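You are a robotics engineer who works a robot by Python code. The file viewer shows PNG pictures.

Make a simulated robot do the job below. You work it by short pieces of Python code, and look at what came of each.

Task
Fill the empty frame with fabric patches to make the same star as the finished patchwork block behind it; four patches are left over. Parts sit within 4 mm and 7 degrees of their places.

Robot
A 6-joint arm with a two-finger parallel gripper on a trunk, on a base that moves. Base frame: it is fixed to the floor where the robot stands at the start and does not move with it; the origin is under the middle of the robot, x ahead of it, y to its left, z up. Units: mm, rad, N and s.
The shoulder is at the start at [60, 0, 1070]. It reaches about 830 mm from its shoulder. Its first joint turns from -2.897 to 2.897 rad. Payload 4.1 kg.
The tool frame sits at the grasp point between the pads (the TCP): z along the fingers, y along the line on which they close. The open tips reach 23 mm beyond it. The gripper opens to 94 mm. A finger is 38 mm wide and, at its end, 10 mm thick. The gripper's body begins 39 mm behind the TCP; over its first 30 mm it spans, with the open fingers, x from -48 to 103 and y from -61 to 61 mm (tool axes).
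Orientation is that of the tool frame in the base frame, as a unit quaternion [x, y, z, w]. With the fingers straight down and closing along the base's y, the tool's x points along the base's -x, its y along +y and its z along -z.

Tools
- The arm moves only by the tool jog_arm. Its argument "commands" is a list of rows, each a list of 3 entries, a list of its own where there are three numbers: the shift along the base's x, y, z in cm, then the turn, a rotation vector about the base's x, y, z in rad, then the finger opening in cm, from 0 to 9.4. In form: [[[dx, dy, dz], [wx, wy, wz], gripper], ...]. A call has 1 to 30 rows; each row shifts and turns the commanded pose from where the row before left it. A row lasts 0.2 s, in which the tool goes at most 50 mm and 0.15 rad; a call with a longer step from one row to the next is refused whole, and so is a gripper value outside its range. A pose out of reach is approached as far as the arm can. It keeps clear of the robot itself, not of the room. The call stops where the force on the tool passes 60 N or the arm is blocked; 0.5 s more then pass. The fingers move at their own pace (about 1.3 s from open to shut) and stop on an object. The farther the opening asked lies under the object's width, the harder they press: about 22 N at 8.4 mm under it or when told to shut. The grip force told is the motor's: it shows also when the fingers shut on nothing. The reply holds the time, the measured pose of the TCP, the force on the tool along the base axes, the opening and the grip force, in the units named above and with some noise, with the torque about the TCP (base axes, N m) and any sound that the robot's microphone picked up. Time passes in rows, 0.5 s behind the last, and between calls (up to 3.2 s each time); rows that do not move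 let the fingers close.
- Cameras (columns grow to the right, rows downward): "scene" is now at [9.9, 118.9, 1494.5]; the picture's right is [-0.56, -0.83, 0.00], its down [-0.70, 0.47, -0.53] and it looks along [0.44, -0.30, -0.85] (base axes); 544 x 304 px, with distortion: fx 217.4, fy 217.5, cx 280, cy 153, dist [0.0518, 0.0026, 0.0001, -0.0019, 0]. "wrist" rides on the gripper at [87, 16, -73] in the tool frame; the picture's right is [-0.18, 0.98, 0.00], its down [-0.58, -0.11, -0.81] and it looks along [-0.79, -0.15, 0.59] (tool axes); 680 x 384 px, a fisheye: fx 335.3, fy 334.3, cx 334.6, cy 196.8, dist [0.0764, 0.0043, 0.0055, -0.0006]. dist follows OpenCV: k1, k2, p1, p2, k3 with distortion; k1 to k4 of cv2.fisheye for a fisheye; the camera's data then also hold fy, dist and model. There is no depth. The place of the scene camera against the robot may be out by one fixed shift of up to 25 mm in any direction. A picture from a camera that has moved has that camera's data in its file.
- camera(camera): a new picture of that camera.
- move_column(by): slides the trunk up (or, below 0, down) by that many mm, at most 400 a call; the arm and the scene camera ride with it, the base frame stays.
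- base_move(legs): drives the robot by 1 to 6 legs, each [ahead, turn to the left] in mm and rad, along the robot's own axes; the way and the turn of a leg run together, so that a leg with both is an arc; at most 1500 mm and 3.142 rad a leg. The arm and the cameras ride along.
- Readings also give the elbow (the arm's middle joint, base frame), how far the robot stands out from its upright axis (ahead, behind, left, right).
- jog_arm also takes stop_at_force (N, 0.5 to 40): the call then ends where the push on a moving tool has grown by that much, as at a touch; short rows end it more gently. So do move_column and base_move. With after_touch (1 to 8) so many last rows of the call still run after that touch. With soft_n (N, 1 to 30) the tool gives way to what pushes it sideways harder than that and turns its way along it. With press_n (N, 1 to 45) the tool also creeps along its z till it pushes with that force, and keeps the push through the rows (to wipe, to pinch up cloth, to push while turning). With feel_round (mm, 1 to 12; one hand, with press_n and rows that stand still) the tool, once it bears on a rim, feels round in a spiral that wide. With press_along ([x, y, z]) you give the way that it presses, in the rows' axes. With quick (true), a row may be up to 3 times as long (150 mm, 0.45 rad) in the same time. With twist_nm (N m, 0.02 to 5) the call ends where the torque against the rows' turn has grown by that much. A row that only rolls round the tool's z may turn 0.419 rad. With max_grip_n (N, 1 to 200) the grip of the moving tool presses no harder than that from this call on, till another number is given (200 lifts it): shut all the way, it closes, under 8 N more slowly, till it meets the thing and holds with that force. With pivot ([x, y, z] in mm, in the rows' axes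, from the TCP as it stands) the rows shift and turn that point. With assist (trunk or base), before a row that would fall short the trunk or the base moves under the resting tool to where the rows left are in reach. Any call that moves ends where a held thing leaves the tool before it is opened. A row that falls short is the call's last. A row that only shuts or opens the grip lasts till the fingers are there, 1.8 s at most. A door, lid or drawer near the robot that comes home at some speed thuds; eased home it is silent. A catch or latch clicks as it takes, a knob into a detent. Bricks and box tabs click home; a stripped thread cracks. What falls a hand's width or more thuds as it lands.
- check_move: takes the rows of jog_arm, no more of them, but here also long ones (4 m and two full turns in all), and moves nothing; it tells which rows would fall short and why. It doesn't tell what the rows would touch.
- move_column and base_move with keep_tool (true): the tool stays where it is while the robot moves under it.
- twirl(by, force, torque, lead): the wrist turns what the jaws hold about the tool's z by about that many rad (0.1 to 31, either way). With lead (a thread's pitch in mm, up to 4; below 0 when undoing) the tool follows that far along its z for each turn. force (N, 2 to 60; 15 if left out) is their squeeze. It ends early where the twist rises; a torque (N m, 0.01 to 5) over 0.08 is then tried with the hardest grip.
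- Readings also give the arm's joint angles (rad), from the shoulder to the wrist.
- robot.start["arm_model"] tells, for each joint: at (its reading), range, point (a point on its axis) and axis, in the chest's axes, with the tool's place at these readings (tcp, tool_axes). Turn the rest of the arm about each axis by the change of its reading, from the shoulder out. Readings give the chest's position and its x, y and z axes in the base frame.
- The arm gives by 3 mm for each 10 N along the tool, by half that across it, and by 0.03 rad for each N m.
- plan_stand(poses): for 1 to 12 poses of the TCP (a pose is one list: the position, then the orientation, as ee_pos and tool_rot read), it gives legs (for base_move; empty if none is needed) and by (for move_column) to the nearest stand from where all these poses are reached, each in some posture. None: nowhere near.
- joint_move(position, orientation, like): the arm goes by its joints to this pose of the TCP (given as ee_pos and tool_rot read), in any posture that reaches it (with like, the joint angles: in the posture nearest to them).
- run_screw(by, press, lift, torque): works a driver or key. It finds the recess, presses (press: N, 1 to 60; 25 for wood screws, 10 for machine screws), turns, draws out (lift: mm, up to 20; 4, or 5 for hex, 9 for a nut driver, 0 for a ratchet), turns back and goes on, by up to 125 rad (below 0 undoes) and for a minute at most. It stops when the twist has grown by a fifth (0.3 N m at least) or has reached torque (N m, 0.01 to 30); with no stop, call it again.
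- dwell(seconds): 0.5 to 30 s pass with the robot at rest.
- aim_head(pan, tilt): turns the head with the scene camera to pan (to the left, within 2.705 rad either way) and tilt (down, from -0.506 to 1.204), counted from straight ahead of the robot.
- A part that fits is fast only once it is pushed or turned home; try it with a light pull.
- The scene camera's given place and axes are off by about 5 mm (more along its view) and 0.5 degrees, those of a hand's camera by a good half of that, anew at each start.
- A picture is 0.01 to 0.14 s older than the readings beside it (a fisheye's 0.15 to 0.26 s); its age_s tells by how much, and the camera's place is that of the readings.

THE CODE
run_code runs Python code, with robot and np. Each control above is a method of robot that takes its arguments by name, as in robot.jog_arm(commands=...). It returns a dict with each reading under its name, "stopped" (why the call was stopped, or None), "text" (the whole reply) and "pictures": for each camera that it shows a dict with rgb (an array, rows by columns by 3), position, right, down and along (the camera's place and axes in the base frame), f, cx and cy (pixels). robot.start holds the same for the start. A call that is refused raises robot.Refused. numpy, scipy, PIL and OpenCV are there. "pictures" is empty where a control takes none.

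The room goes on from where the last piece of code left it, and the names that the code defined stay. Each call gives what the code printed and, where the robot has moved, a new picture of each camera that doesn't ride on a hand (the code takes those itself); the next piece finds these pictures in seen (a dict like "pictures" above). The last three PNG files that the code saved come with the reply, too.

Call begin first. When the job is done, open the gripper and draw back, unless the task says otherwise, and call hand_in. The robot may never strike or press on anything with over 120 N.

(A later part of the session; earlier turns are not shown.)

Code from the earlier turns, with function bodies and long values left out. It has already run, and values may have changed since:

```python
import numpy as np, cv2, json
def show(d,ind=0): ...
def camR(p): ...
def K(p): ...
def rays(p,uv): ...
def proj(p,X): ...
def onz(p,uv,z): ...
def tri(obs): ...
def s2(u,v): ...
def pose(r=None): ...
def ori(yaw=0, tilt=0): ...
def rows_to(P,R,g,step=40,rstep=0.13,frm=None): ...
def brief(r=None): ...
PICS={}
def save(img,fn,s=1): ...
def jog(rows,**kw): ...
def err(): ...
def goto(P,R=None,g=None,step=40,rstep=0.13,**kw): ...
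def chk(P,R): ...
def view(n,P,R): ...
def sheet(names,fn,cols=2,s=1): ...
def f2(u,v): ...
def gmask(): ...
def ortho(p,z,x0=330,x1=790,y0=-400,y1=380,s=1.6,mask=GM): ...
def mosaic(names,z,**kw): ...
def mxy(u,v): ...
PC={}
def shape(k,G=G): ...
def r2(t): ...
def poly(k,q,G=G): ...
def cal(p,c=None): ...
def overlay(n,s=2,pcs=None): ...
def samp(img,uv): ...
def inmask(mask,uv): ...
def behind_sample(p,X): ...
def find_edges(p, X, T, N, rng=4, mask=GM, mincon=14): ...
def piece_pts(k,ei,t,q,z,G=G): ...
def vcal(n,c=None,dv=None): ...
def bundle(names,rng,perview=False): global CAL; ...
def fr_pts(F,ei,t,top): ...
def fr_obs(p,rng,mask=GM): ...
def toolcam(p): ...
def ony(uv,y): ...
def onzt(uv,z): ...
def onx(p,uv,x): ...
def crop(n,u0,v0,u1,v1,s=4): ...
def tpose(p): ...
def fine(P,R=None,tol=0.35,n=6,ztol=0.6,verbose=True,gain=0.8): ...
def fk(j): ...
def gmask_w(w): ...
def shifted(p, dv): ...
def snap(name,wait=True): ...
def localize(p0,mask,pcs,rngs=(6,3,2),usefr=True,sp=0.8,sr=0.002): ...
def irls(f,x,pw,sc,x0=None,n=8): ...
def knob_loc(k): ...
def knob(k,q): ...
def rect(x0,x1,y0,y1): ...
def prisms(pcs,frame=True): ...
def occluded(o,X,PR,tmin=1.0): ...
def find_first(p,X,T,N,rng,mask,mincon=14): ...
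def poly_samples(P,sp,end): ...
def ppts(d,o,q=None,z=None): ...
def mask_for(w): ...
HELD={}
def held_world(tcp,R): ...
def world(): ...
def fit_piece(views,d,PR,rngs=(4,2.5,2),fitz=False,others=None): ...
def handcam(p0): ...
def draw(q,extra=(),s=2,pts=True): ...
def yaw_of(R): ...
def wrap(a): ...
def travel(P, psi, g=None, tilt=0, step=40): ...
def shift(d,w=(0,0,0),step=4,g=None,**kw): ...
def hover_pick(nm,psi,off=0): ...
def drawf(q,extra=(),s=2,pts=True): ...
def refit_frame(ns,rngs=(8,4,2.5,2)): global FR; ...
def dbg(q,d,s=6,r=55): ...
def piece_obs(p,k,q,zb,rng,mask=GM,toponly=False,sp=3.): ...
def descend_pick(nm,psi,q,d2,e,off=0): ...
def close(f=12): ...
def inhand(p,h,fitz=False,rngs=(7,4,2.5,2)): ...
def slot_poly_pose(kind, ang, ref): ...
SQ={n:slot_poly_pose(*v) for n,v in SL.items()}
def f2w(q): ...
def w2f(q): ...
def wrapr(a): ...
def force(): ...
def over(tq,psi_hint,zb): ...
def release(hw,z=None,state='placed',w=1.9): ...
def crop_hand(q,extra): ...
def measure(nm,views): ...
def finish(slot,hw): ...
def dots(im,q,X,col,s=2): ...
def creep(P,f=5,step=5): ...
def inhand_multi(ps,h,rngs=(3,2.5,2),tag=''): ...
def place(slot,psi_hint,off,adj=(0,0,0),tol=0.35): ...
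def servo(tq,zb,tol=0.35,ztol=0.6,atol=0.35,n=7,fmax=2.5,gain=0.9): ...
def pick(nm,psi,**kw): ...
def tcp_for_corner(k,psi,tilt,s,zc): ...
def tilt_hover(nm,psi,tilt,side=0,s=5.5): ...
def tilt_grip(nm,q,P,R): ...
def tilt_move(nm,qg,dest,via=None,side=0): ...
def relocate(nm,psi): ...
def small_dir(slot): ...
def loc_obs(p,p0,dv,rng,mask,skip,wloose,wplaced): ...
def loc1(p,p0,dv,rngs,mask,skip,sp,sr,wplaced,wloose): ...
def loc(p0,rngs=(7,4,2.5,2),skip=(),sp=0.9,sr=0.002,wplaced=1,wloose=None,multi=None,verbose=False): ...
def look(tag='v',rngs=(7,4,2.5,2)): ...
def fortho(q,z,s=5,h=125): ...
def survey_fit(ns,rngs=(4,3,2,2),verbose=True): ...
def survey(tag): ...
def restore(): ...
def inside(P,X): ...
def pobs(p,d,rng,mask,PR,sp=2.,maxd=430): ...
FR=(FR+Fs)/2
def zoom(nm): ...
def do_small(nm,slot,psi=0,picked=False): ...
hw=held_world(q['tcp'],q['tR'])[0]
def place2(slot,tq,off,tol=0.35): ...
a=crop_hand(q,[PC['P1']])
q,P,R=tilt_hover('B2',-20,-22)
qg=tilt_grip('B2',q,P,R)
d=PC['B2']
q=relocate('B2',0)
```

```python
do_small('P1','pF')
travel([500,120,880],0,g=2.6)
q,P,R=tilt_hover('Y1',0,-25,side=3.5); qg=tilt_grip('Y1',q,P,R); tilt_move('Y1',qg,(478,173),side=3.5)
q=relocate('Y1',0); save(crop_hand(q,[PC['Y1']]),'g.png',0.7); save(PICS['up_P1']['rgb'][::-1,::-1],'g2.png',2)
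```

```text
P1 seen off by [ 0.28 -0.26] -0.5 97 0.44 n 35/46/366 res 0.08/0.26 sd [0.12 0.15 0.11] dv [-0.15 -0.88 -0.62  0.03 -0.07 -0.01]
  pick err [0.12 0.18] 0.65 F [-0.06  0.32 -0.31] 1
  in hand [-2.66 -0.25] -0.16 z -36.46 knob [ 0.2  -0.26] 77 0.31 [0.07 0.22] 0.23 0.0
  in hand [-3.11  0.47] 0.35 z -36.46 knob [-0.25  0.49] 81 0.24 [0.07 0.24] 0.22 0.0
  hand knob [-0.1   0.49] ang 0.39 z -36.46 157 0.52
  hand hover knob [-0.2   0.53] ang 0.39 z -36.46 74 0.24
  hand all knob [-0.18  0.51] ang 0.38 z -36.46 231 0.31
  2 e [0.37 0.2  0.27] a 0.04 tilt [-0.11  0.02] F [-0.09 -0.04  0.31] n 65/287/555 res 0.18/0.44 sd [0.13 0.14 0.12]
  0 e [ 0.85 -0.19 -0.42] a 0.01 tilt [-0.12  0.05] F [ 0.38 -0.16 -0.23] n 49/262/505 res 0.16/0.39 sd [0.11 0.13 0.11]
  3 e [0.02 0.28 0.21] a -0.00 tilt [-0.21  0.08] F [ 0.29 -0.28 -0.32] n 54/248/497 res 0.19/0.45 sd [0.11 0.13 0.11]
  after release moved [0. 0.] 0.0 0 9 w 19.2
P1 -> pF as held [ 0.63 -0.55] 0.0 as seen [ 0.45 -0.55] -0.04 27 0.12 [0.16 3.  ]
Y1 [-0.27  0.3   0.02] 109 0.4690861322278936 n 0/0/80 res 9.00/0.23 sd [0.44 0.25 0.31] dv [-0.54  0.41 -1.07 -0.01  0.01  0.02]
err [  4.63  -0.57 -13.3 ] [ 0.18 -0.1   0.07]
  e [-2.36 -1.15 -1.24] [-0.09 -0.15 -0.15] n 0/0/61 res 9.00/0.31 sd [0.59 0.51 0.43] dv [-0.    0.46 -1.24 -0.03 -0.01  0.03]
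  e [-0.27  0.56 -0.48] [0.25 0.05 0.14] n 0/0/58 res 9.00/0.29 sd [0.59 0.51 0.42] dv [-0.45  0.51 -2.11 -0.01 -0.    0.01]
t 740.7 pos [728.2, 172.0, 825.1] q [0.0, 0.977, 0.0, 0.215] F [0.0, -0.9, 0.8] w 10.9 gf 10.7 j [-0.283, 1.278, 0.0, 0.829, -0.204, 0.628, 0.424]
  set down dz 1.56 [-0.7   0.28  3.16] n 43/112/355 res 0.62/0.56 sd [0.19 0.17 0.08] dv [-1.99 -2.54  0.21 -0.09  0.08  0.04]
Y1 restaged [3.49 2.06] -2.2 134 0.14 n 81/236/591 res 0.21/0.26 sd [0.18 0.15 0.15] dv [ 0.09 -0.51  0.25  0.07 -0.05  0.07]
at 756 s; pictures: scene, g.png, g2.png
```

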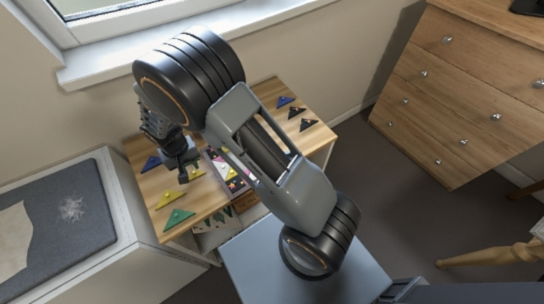

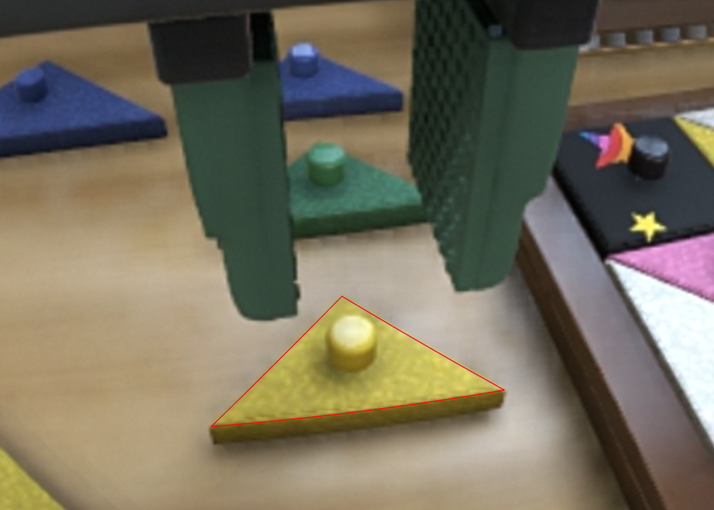

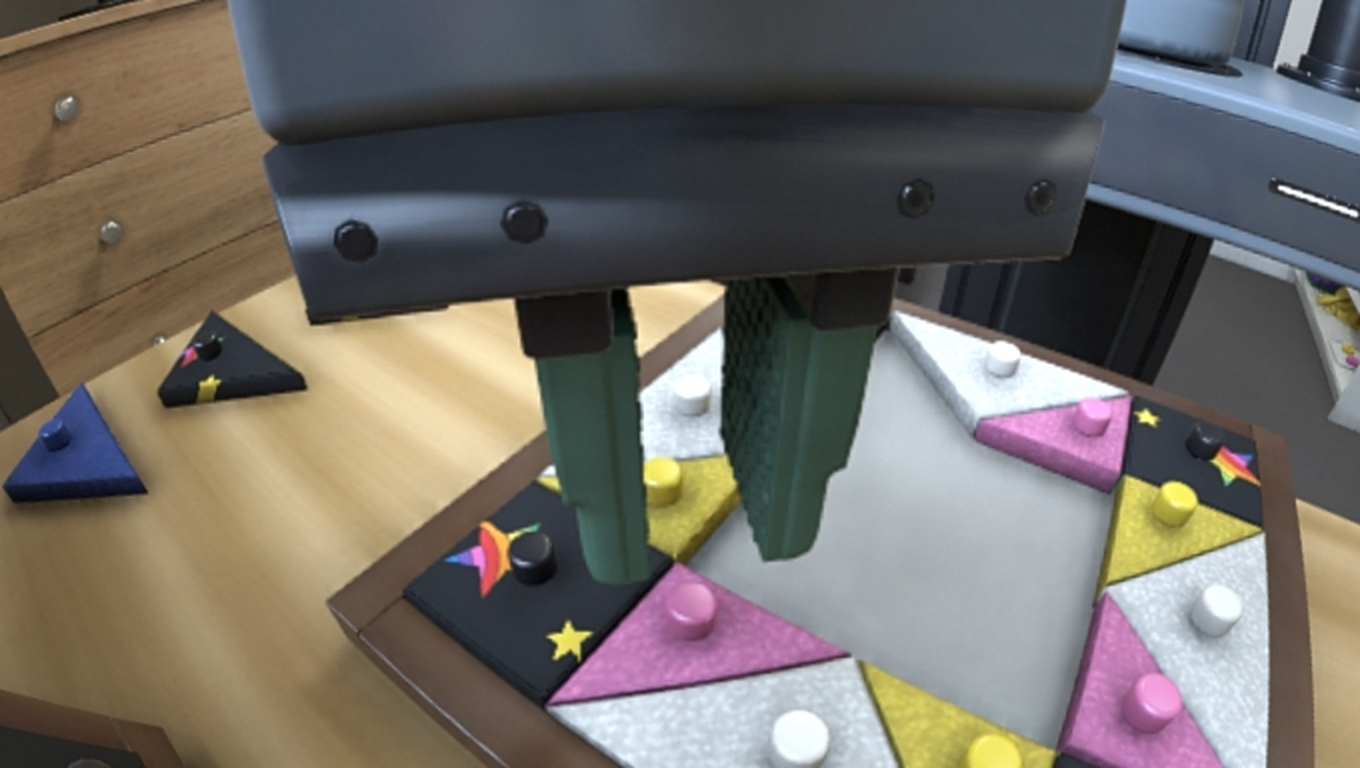

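```python
do_small('Y1','yN')
ns=survey('B')
Qk={n:d['q'].copy() for n,d in PC.items()}; Fk=FR.copy()
survey_fit(ns+['up_Y1','up_P1','up_Y4'])
save(np.hstack([fortho(PICS[n]['sv'],800.2,3) for n in ns[:2]]),'g2.png')
```

```text
Y1 seen off by [-0.09 -0.05] 0.0 84 0.19 n 69/199/524 res 0.12/0.22 sd [0.1  0.1  0.09] dv [-0.19 -1.35 -0.74  0.03  0.    0.1 ]
  pick err [-0.27  0.24] 0.25 F [ 0.11 -0.11  0.05] 1
  in hand [-2.16  0.44] -1.75 z -36.32 knob [0.7  0.35] 46 0.19 [0.1  0.23] 0.26 0.0
  in hand [-2.19  0.52] -1.76 z -36.32 knob [0.67 0.43] 73 0.23 [0.07 0.24] 0.21 0.0
  hand knob [0.67 0.5 ] ang -1.70 z -36.32 123 0.24
  hand hover knob [0.7  0.48] ang -1.77 z -36.32 79 0.24
  hand all knob [0.69 0.49] ang -1.72 z -36.32 201 0.24
  3 e [ 0.58 -0.1  -0.24] a 0.11 tilt [-0.02 -0.21] F [ 0.2   0.57 -0.16] n 59/256/315 res 0.10/0.22 sd [0.1  0.17 0.15]
  1 e [-0.4  -0.18 -0.65] a 0.10 tilt [-0.03 -0.23] F [ 0.32  0.01 -0.09] n 33/252/285 res 0.21/0.30 sd [0.09 0.14 0.13]
  1 e [-0.3  -0.93  0.01] a 0.03 tilt [-0.02 -0.16] F [ 1.22 -0.09 -0.35] n 26/248/274 res 0.12/0.38 sd [0.11 0.15 0.14]
  5 e [ 0.16 -0.04  0.8 ] a -0.04 tilt [ 0.04 -0.07] F [ 2.39 -0.42  0.14] n 34/248/282 res 0.37/0.32 sd [0.11 0.14 0.13]
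  FORCE
  accepted
  after release moved [-0.44 -0.01] 0.47 8 0.06 w 19.2
Y1 -> yN as held [-0.8  -0.22] 0.04 as seen [-1.37 -0.23] 0.64 21 0.06 [0.21 3.  ]
frame [437.5   -3.76] 0.84 moved [-0.31  0.06] 0.02 res 0.14
   W1 wF [ 1.21 -0.3 ] -0.5 changed [ 0.77 -0.1 ]
   W2 wL [0.62 0.61] 0.09 changed [0.22 0.74]
   Y1 yN [-1.24 -0.26] 0.85 changed [-0.43 -0.04]
   K1 sqFL [ 0.47 -0.16] 0.25 changed [ 0.35 -0.1 ]
   Y2 yF [0.99 0.1 ] 0.14 changed [ 0.42 -0.09]
   K2 sqNL [ 0.57 -0.33] 0.16 changed [ 0.35 -0.03]
   Y3 yL [-0.29  0.82] -0.24 changed [ 0.34 -0.22]
   P1 pF [ 0.8  -0.64] 0.01 changed [ 0.26 -0.09]
   Y4 yR [ 0.83 -0.97] 0.27 changed [ 0.29 -0.19]
   K3 sqFR [ 0.45 -0.46] 0.33 changed [ 0.28 -0.1 ]
   P2 pL [-0.35  1.1 ] -0.46 changed [0.34 0.04]
   P3 pR [-0.14 -0.29] 0.76 changed [ 0.29 -0.14]
   P4 pN [ 0.29 -0.19] -0.38 changed [-0.05 -0.03]
   K4 sqNR [ 0.06 -0.23] 0.14 changed [ 0.28 -0.03]
   W3 wR [ 0.7  -0.85] -0.02 changed [ 0.28 -0.2 ]
   W4 wN [-0.89 -0.25] -0.1 changed [-0.49 -0.03]
at 800 s; pictures: scene, g2.png
```

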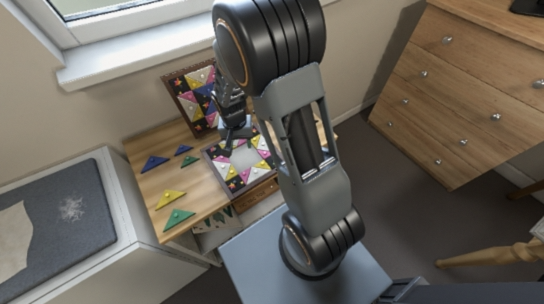

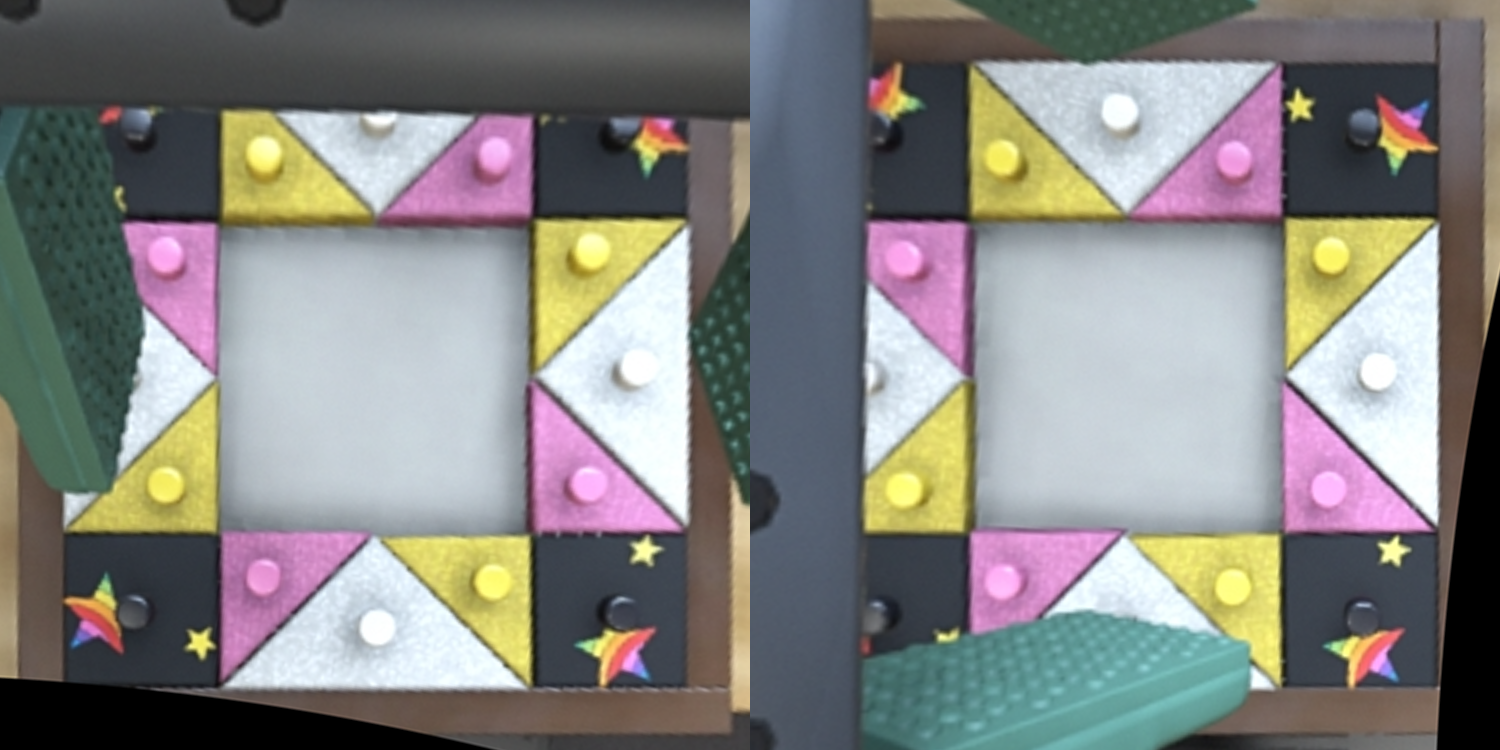

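```python
def sep(A,B):
    best=-1e9
    for P,Q in ((A,B),(B,A)):
        T=np.roll(P,-1,0)-P; N=np.c_[T[:,1],-T[:,0]]/np.linalg.norm(T,axis=1)[:,None]
        best=max(best,((Q@N.T).min(0)-(N*P).sum(1)).max())
    return best
def gaps(k,qf):
    A=poly(k,qf); return {n:sep(A,poly(d['k'],w2f(d['q']))) for n,d in PC.items() if d['state']=='placed' and np.linalg.norm(w2f(d['q'])[:2]-qf[:2])<110}
def best_pose(slot,lim=3,alim=0):
    best=None
    for a in np.radians(np.arange(-alim,alim+.01,0.25)):
        for dx in np.arange(-lim,lim+.01,0.25):
            for dy in np.arange(-lim,lim+.01,0.25):
                g=min(gaps('L',SQ[slot]+[dx,dy,a]).values())-0.02*np.hypot(dx,dy)-0.1*abs(np.degrees(a))
                if best is None or g>best[0]: best=(g,np.array([dx,dy,a]))
    print(slot,'roomiest',best[1][:2],np.degrees(best[1][2]),{k:round(float(v),2) for k,v in gaps('L',SQ[slot]+best[1]).items() if v<3}); return best[1]
o=best_pose('bN')
travel([520,-200,865],0,g=2.6)
pick('B2',0); travel([540,-250,865],0)
adj=np.array([-1.1,0,0]); q1=place('bN',0,o[:2]-adj[:2],adj,tol=0.4); save(draw(q1,[PC['B2']],pts=False),'g1.png')
```

```text
bN roomiest [2.25 0.25] 0.0 {'K2': 2.67, 'Y3': 2.44, 'P3': 2.54, 'P4': 2.94}
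B2 seen off by [0.   0.02] 0.0 156 0.1 n 0/0/117 res 9.00/0.09 sd [0.2  0.18 0.3 ] dv [-0.07 -0.21 -0.74  0.02  0.   -0.03]
  pick err [-1.08  0.19] 0.3 F [-0.08 -0.13  0.35] 1
  in hand [-4.74  0.51] 0.64 z -36.85 knob [-0.63  0.55] 140 0.14 [0.05 0.15] 0.1 0.0
  in hand [-4.72  0.42] 0.64 z -36.85 knob [-0.61  0.47] 124 0.18 [0.05 0.16] 0.12 0.0
  hand knob [-0.63  0.52] ang 0.64 z -36.85 261 0.15
  hand hover knob [-0.58  0.49] ang 0.76 z -36.85 146 0.28
  hand all knob [-0.61  0.51] ang 0.68 z -36.85 409 0.19
  3 e [-0.64 -0.03  0.53] a -0.08 tilt [-0.05  0.27] F [-0.31  0.    0.03] n 115/238/809 res 0.06/0.34 sd [0.1  0.12 0.06]
  1 e [ 0.09  0.2  -0.8 ] a -0.08 tilt [-0.03  0.24] F [ 0.09  0.01 -0.53] n 104/263/812 res 0.09/0.40 sd [0.1  0.1  0.05]
  2 e [-0.95  0.21 -0.25] a -0.05 tilt [-0.03  0.34] F [ 1.28  0.44 -0.13] n 105/248/796 res 0.08/0.31 sd [0.14 0.1  0.05]
  3 e [ 0.34  0.13 -0.23] a -0.10 tilt [ 0.12 -0.2 ] F [ 2.92 -0.63  0.09] n 106/247/795 res 0.09/0.28 sd [0.14 0.1  0.05]
  FORCE
  accepted
  after release moved [-0.13  0.02] 0.24 42 0.11 w 18.9
B2 -> bN as held [-1.44 -0.13] 0.1 as seen [-1.6 -0.1] 0.19 71 0.08 [0.1  0.16]
at 832 s; pictures: scene, g1.png
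```

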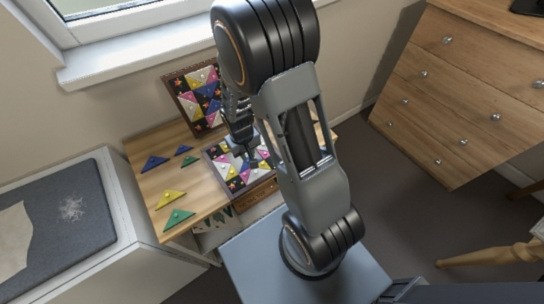

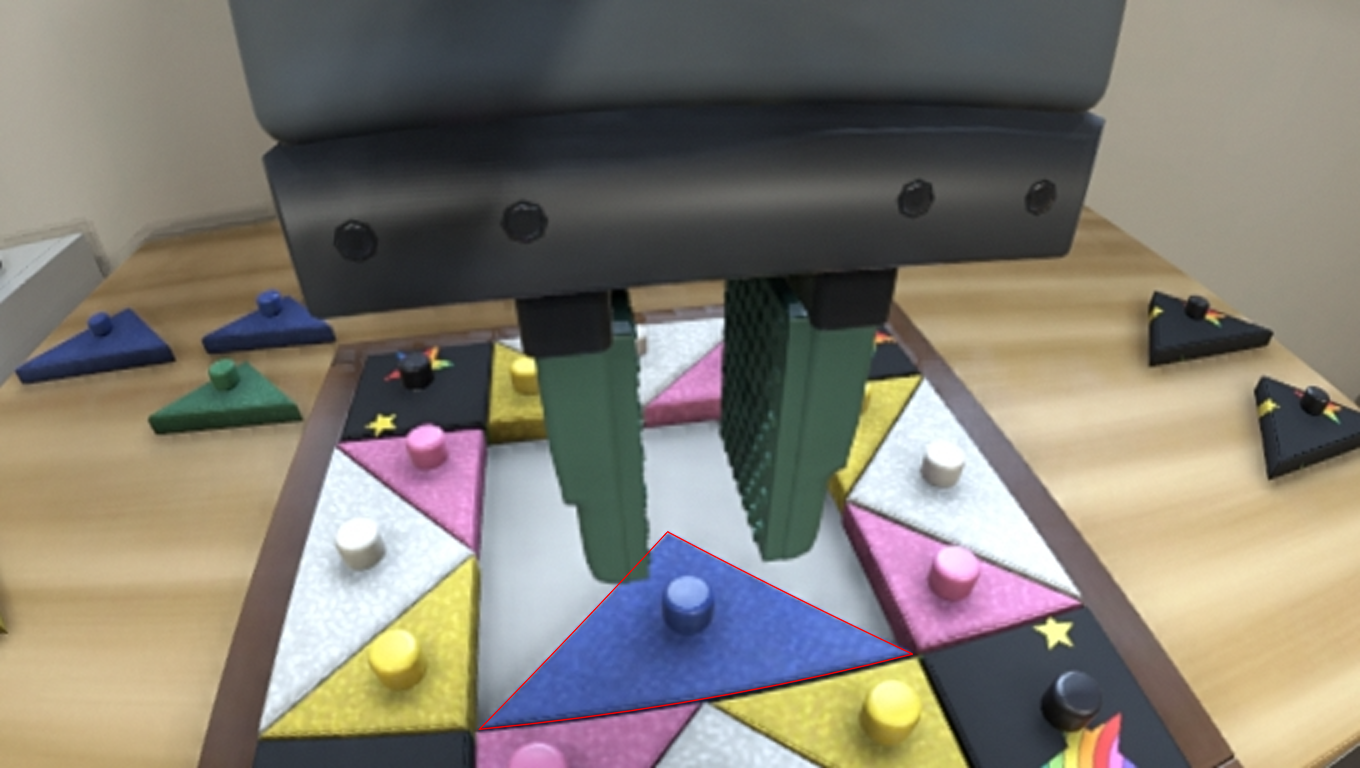

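```python
PC['P4']['q']=f2w(w2f(PC['P4']['q'])+[-0.8,0,0])
o=best_pose('dR')
travel([480,-200,865],0,g=2.6)
pick('D1',0)
adj=np.array([-0.3,-1.0,0]); q1=place('dR',90,o[:2]-adj[:2],adj,tol=0.4); save(draw(q1,[PC['D1']],pts=False),'g1.png')
```

```text
dR roomiest [0.75 1.  ] 0.0 {'P1': 1.87, 'Y4': 2.98, 'K3': 2.67, 'P3': 1.93, 'K4': 2.54, 'B2': 1.73}
D1 seen off by [0.01 0.01] -0.0 110 0.07 n 5/0/86 res 1.23/0.08 sd [0.22 0.19 0.3 ] dv [-1.27 -0.37 -0.82  0.01  0.01 -0.01]
  pick err [-0.44 -0.58] -0.42 F [-0.06 -0.24 -0.04] 1
  in hand [-4.41  0.03] 2.31 z -37.05 knob [-0.31  0.2 ] 103 0.1 [0.05 0.15] 0.12 0.0
  in hand [-4.34  0.  ] 2.31 z -37.05 knob [-0.24  0.17] 103 0.11 [0.05 0.14] 0.12 0.0
  hand knob [-0.3   0.43] ang 2.42 z -37.05 205 0.15
  hand hover knob [-0.37  0.48] ang 2.39 z -37.05 95 0.13
  hand all knob [-0.32  0.45] ang 2.41 z -37.05 301 0.16
  1 e [0.4  0.26 0.16] a 0.18 tilt [0.05 0.07] F [ 0.17 -0.48 -0.14] n 80/197/277 res 0.04/0.12 sd [0.19 0.1  0.08]
  0 e [-0.94 -0.59 -0.19] a 0.13 tilt [0.06 0.09] F [0.01 0.05 0.19] n 76/213/289 res 0.06/0.13 sd [0.15 0.1  0.07]
  4 e [0.1  0.38 0.3 ] a 0.11 tilt [0.03 0.05] F [0.   0.88 0.1 ] n 81/212/293 res 0.06/0.14 sd [0.16 0.1  0.06]
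  after release moved [0.14 0.15] 0.28 16 0.08 w 19.0
D1 -> dR as held [-0.4  -1.38] -0.11 as seen [-0.41 -1.39] -0.04 37 0.05 [2.15 2.09]
at 861 s; pictures: scene, g1.png
```

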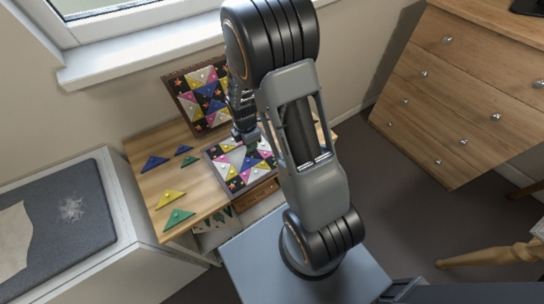

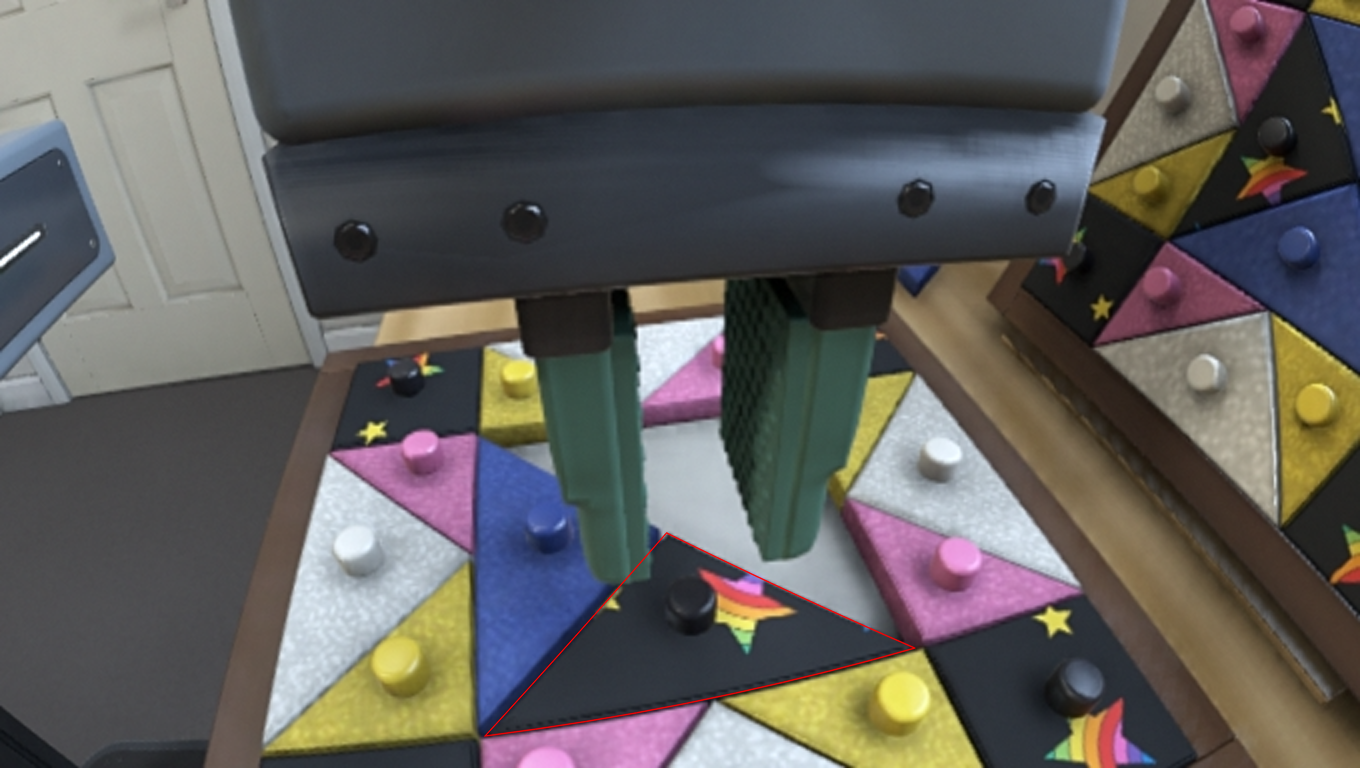

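```python
PC['P3']['q']=f2w(w2f(PC['P3']['q'])+[0,-0.4,0])
o=best_pose('dL')
travel([440,-200,865],0,g=2.6)
pick('D2',0)
adj=np.array([-0.5,1.1,0]); q1=place('dL',-90,o[:2]-adj[:2],adj,tol=0.4); save(draw(q1,[PC['D2']],pts=False),'g1.png')
ns=[]
for i,(dx,dy,psi,z,t) in enumerate([(35,-5,0,880,20),(45,-5,0,900,35)]):
    travel([FR[0]+dx,FR[1]+dy,z],psi,g=9.4,tilt=t); snap('C%d'%i); ns.append('C%d'%i)
q=loc(PICS['C1']); print(q['info']); save(fortho(q,800.2,4),'g2.png')
```

```text
dL roomiest [ 0.75 -1.  ] 0.0 {'W2': 2.85, 'K1': 1.78, 'Y2': 2.01, 'K2': 1.89, 'Y3': 2.76, 'P4': 2.97, 'B2': 1.95, 'D1': 2.09}
D2 seen off by [-0.    0.03] 0.0 109 0.09 n 24/0/105 res 0.07/0.10 sd [0.2  0.17 0.28] dv [-1.08 -0.84 -1.82 -0.01  0.01  0.01]
  pick err [-0.04  0.6 ] -0.22 F [-0.1  -0.36 -0.06] 1
  in hand [-3.84  0.06] 1.77 z -36.94 knob [0.27 0.19] 104 0.15 [0.06 0.15] 0.12 0.0
  in hand [-3.77  0.  ] 1.76 z -36.94 knob [0.34 0.13] 104 0.14 [0.05 0.15] 0.12 0.0
  hand knob [0.27 0.44] ang 1.87 z -36.94 206 0.18
  hand hover knob [0.32 0.46] ang 1.83 z -36.94 86 0.22
  hand all knob [0.28 0.44] ang 1.85 z -36.94 292 0.19
  2 e [ 0.13  0.56 -0.33] a -0.11 tilt [-0.18  0.05] F [-0.02 -0.04 -0.31] n 115/206/321 res 0.06/0.13 sd [0.15 0.1  0.07]
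  0 e [-0.33  0.7   0.15] a -0.15 tilt [-0.18  0.07] F [0.16 0.09 0.14] n 107/231/338 res 0.05/0.15 sd [0.12 0.09 0.06]
  1 e [-0.39  0.16 -0.41] a -0.13 tilt [-0.16  0.06] F [ 0.28  0.16 -0.08] n 109/233/342 res 0.04/0.16 sd [0.12 0.1  0.06]
  after release moved [ 0.05 -0.05] -0.35 19 0.09 w 19.3
D2 -> dL as held [-0.11  0.94] 0.13 as seen [-0.35  0.41] -0.34 40 0.09 [0.41 0.16]
n 61/216/520 res 0.10/0.69 sd [0.26 0.28 0.2 ] dv [ 1.58 -0.08 -0.35 -0.02 -0.06  0.02]
at 894 s; pictures: scene, g1.png, g2.png
```

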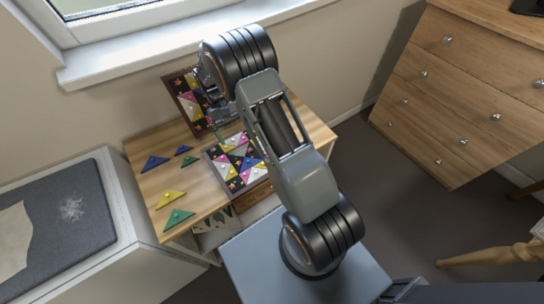

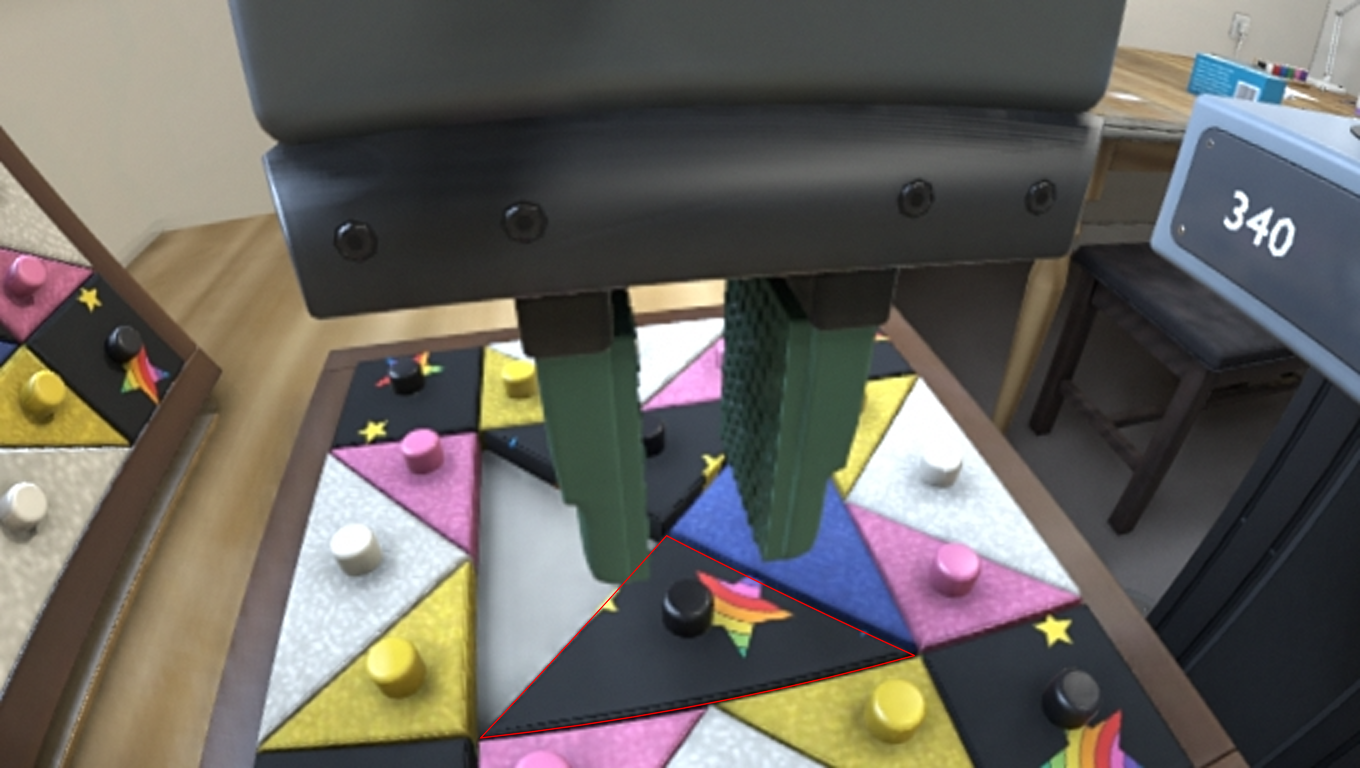

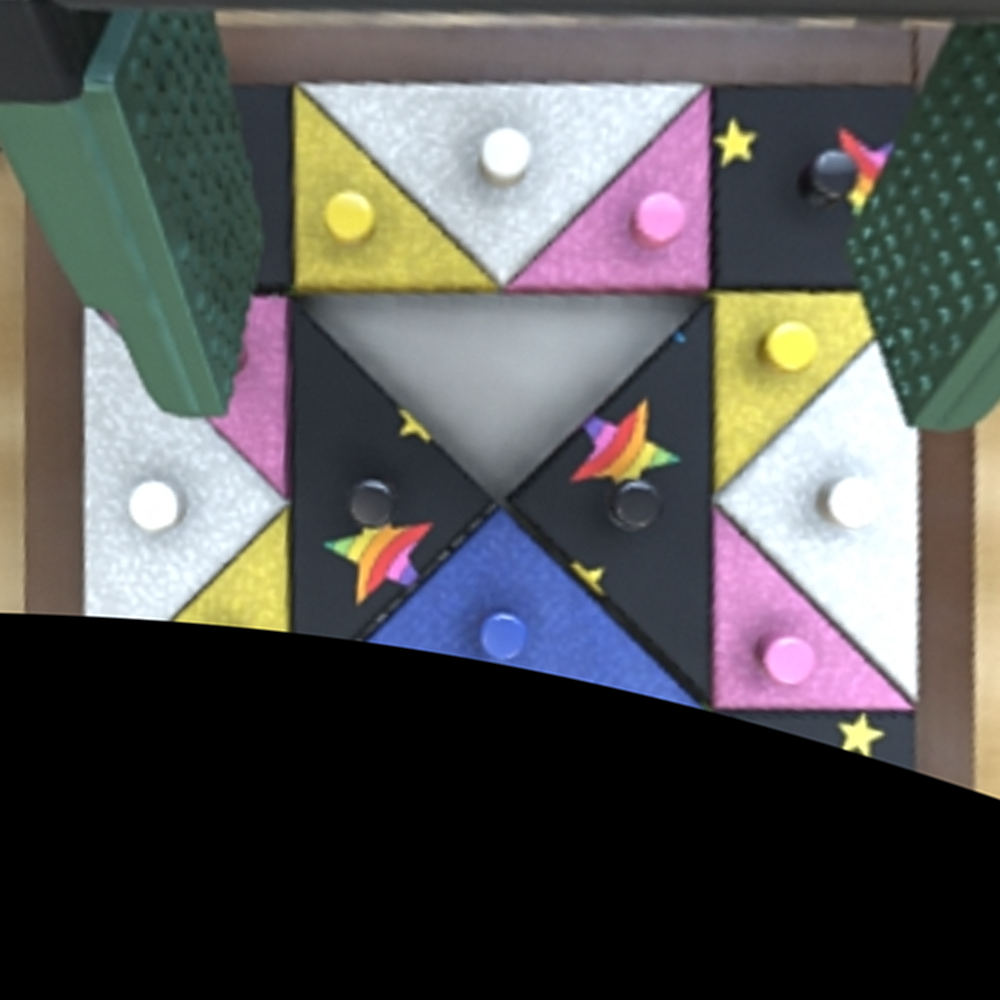

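```python
survey_fit(['C0','C1','up_D2'],verbose=False)
for n in ['D1','D2','Y2','P1','B2']:
    e=w2f(PC[n]['q'])-SQ[PC[n]['slot']]; print(n,e[:2],np.degrees(wrapr(e[2])).round(2))
o=best_pose('bF',2,0.75)
travel([470,60,900],0,g=2.6); travel([540,250,880],90)
pick('B1',172); save(crop_hand(HELD['hc'],[HELD['h']]),'g0.png',0.7)
travel([540,250,870],120); travel([480,80,870],20)
tq=SQ['bF']+o; over(tq,0,807)
p=snap('v0'); hv=inhand_multi([p],HELD['h'],tag=' hover'); HELD['h']=inhand_multi([PICS['k_B1'],PICS['l_B1']],HELD['h'],tag=' all')
q,hw,ok=servo(tq,803.5,tol=0.45,ztol=1.0,atol=0.3,n=10)
save(draw(q,[hw]+[PC[n] for n in ['D1','D2','Y2','P1']],2),'g1.png'); save(q['rgb'][::-1,::-1][170:384,180:520],'g2.png',4)
```

```text
frame [436.53  -3.99] 0.87 moved [-0.98 -0.23] 0.03 res 0.09
D1 [ 0.39 -1.52] -0.32
D2 [0.67 1.26] -0.01
Y2 [1.12 0.27] 0.2
P1 [ 0.96 -0.47] 0.1
B2 [-0.54  0.12] 0.12
bF roomiest [ 0.25 -0.25] 0.0 {'W1': 1.8, 'K1': 2.39, 'Y2': 1.9, 'P1': 1.74, 'Y4': 2.28, 'K3': 2.06, 'B2': 1.9, 'D1': 1.69, 'D2': 1.79}
B1 seen off by [-0.02 -0.05] -0.1 107 0.1 n 31/47/332 res 0.48/0.12 sd [0.14 0.11 0.18] dv [ 1.12  1.5  -0.66  0.02  0.02  0.02]
  pick err [-1.3  -0.44] -0.49 F [0.32 0.03 0.27] 0
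  in hand [2.8  1.03] -170.64 z -36.71 knob [-1.25  0.37] 87 0.15 [0.1 0.1] 0.18 0.0
  in hand [2.84 1.06] -170.56 z -36.71 knob [-1.2   0.38] 79 0.08 [0.1  0.09] 0.18 0.0
  hand knob [-1.2   0.46] ang -170.60 z -36.71 166 0.13
  hand hover knob [-1.22  0.48] ang -170.64 z -36.71 101 0.16
  hand all knob [-1.2   0.46] ang -170.60 z -36.71 166 0.13
  2 e [-0.03  0.24 -0.72] a 0.09 tilt [-0.08 -0.22] F [-0.02 -0.09 -0.82] n 111/126/422 res 0.07/0.19 sd [0.15 0.13 0.06]
at 920 s; pictures: scene, g0.png, g1.png, g2.png
```

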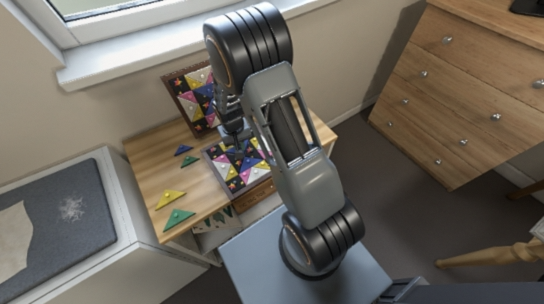

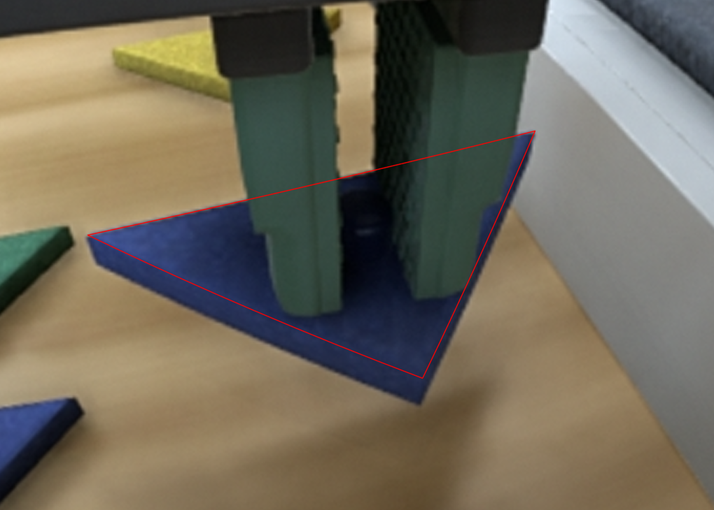

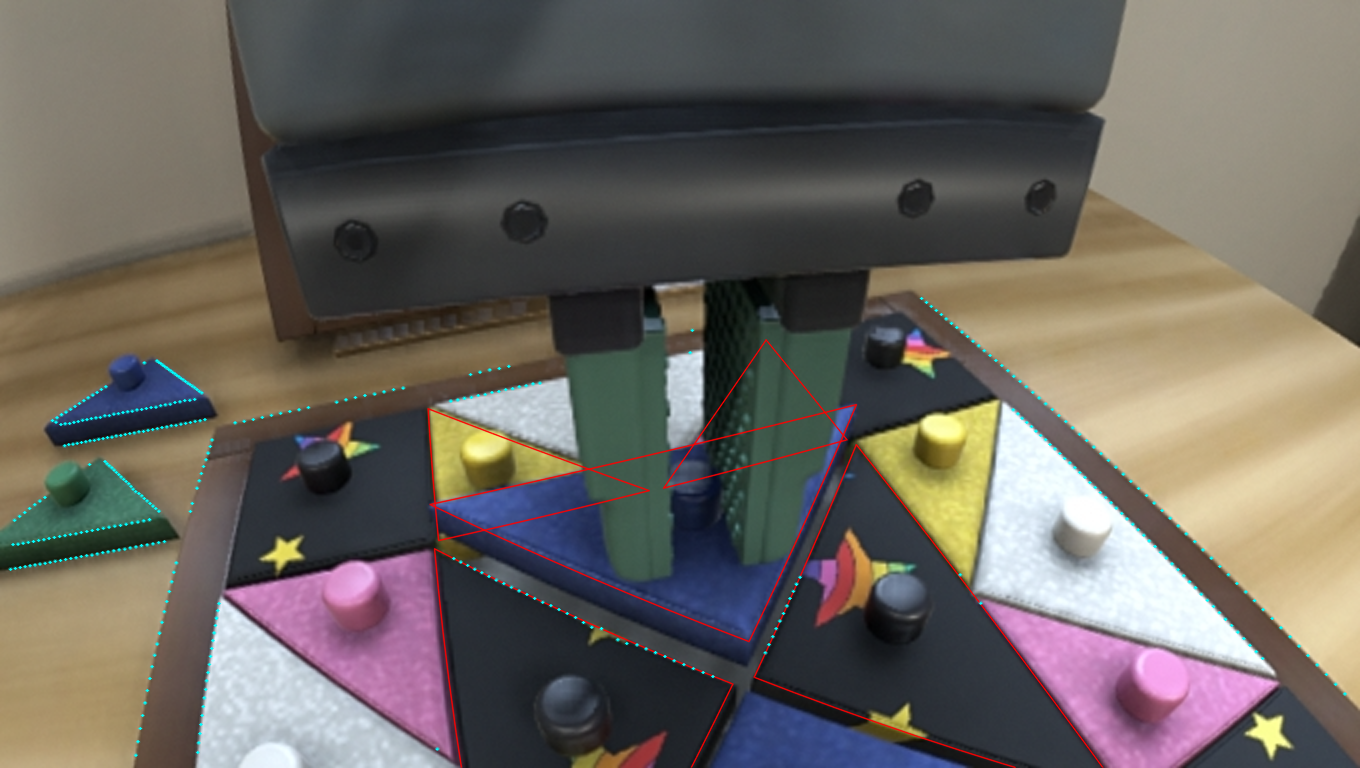

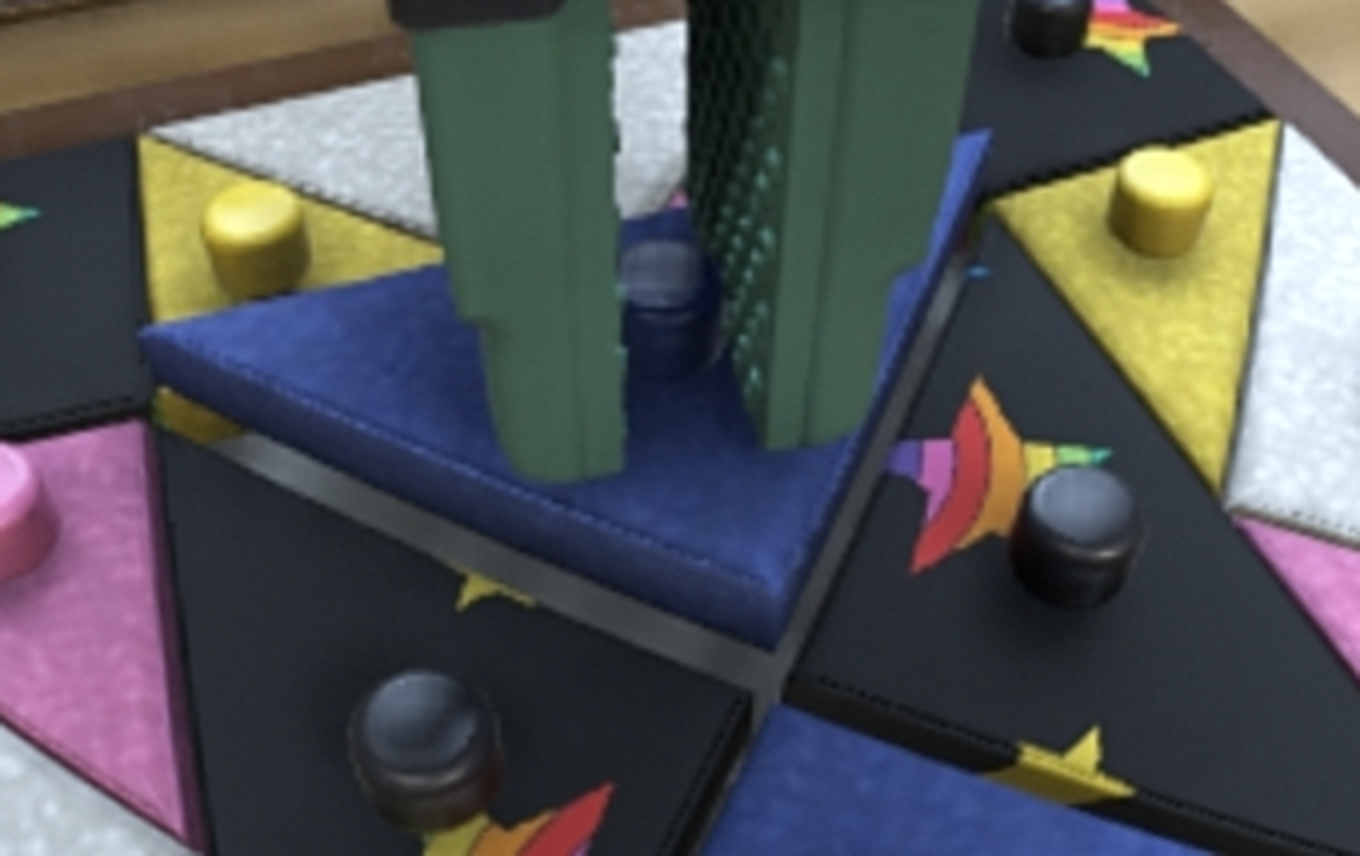

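```python
ok=True
for zb in (800.5,797,793.5):
    q,hw,ok=servo(tq,zb,tol=0.7,ztol=1.1,atol=0.5,n=5,fmax=1.8)
    if not ok and np.linalg.norm(force())>1.8: break
else:
    q,hw,ok=servo(tq,FR[5]+0.6,tol=0.7,ztol=0.6,atol=0.5,n=6,fmax=1.8)
print(ok,hw['z'],force()); hv=inhand_multi([PICS['v']],HELD['h'],tag=' low')
save(q['rgb'][::-1,::-1][170:384,180:520],'g2.png',4)
if hw['z']<FR[5]+1.4:
    q1=finish('bF',hw); save(PICS['up_B1']['rgb'][::-1,::-1],'g1.png',2)
```

```text
1 e [ 0.03  0.19 -0.28] a 0.10 tilt [-0.09 -0.24] F [ 0.02 -0.07 -0.3 ] n 113/122/416 res 0.07/0.17 sd [0.15 0.13 0.06]
  1 e [ 0.15  0.08 -0.19] a 0.13 tilt [-0.05 -0.2 ] F [ 0.2   0.13 -0.16] n 113/93/383 res 0.09/0.23 sd [0.21 0.16 0.06]
  1 e [-0.01 -0.02 -1.04] a 0.16 tilt [-0.03 -0.22] F [ 0.08 -0.21 -0.16] n 110/87/372 res 0.07/0.24 sd [0.25 0.17 0.06]
  3 e [-0.01 -0.15 -0.26] a 0.09 tilt [-0.03 -0.22] F [-0.1  -0.15 -0.12] n 108/98/377 res 0.07/0.28 sd [0.33 0.22 0.07]
True 791.6664245625584 [-0.1  -0.15 -0.12]
  hand low knob [-0.95  0.54] ang -170.51 z -36.71 60 0.12
  after release moved [0. 0.] 0.0 0 9 w 19.6
B1 -> bF as held [ 0.26 -0.1 ] -0.09 as seen [ 0.26 -0.1 ] -0.09 0 9 [9. 9.]
at 933 s; pictures: scene, g2.png, g1.png
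```

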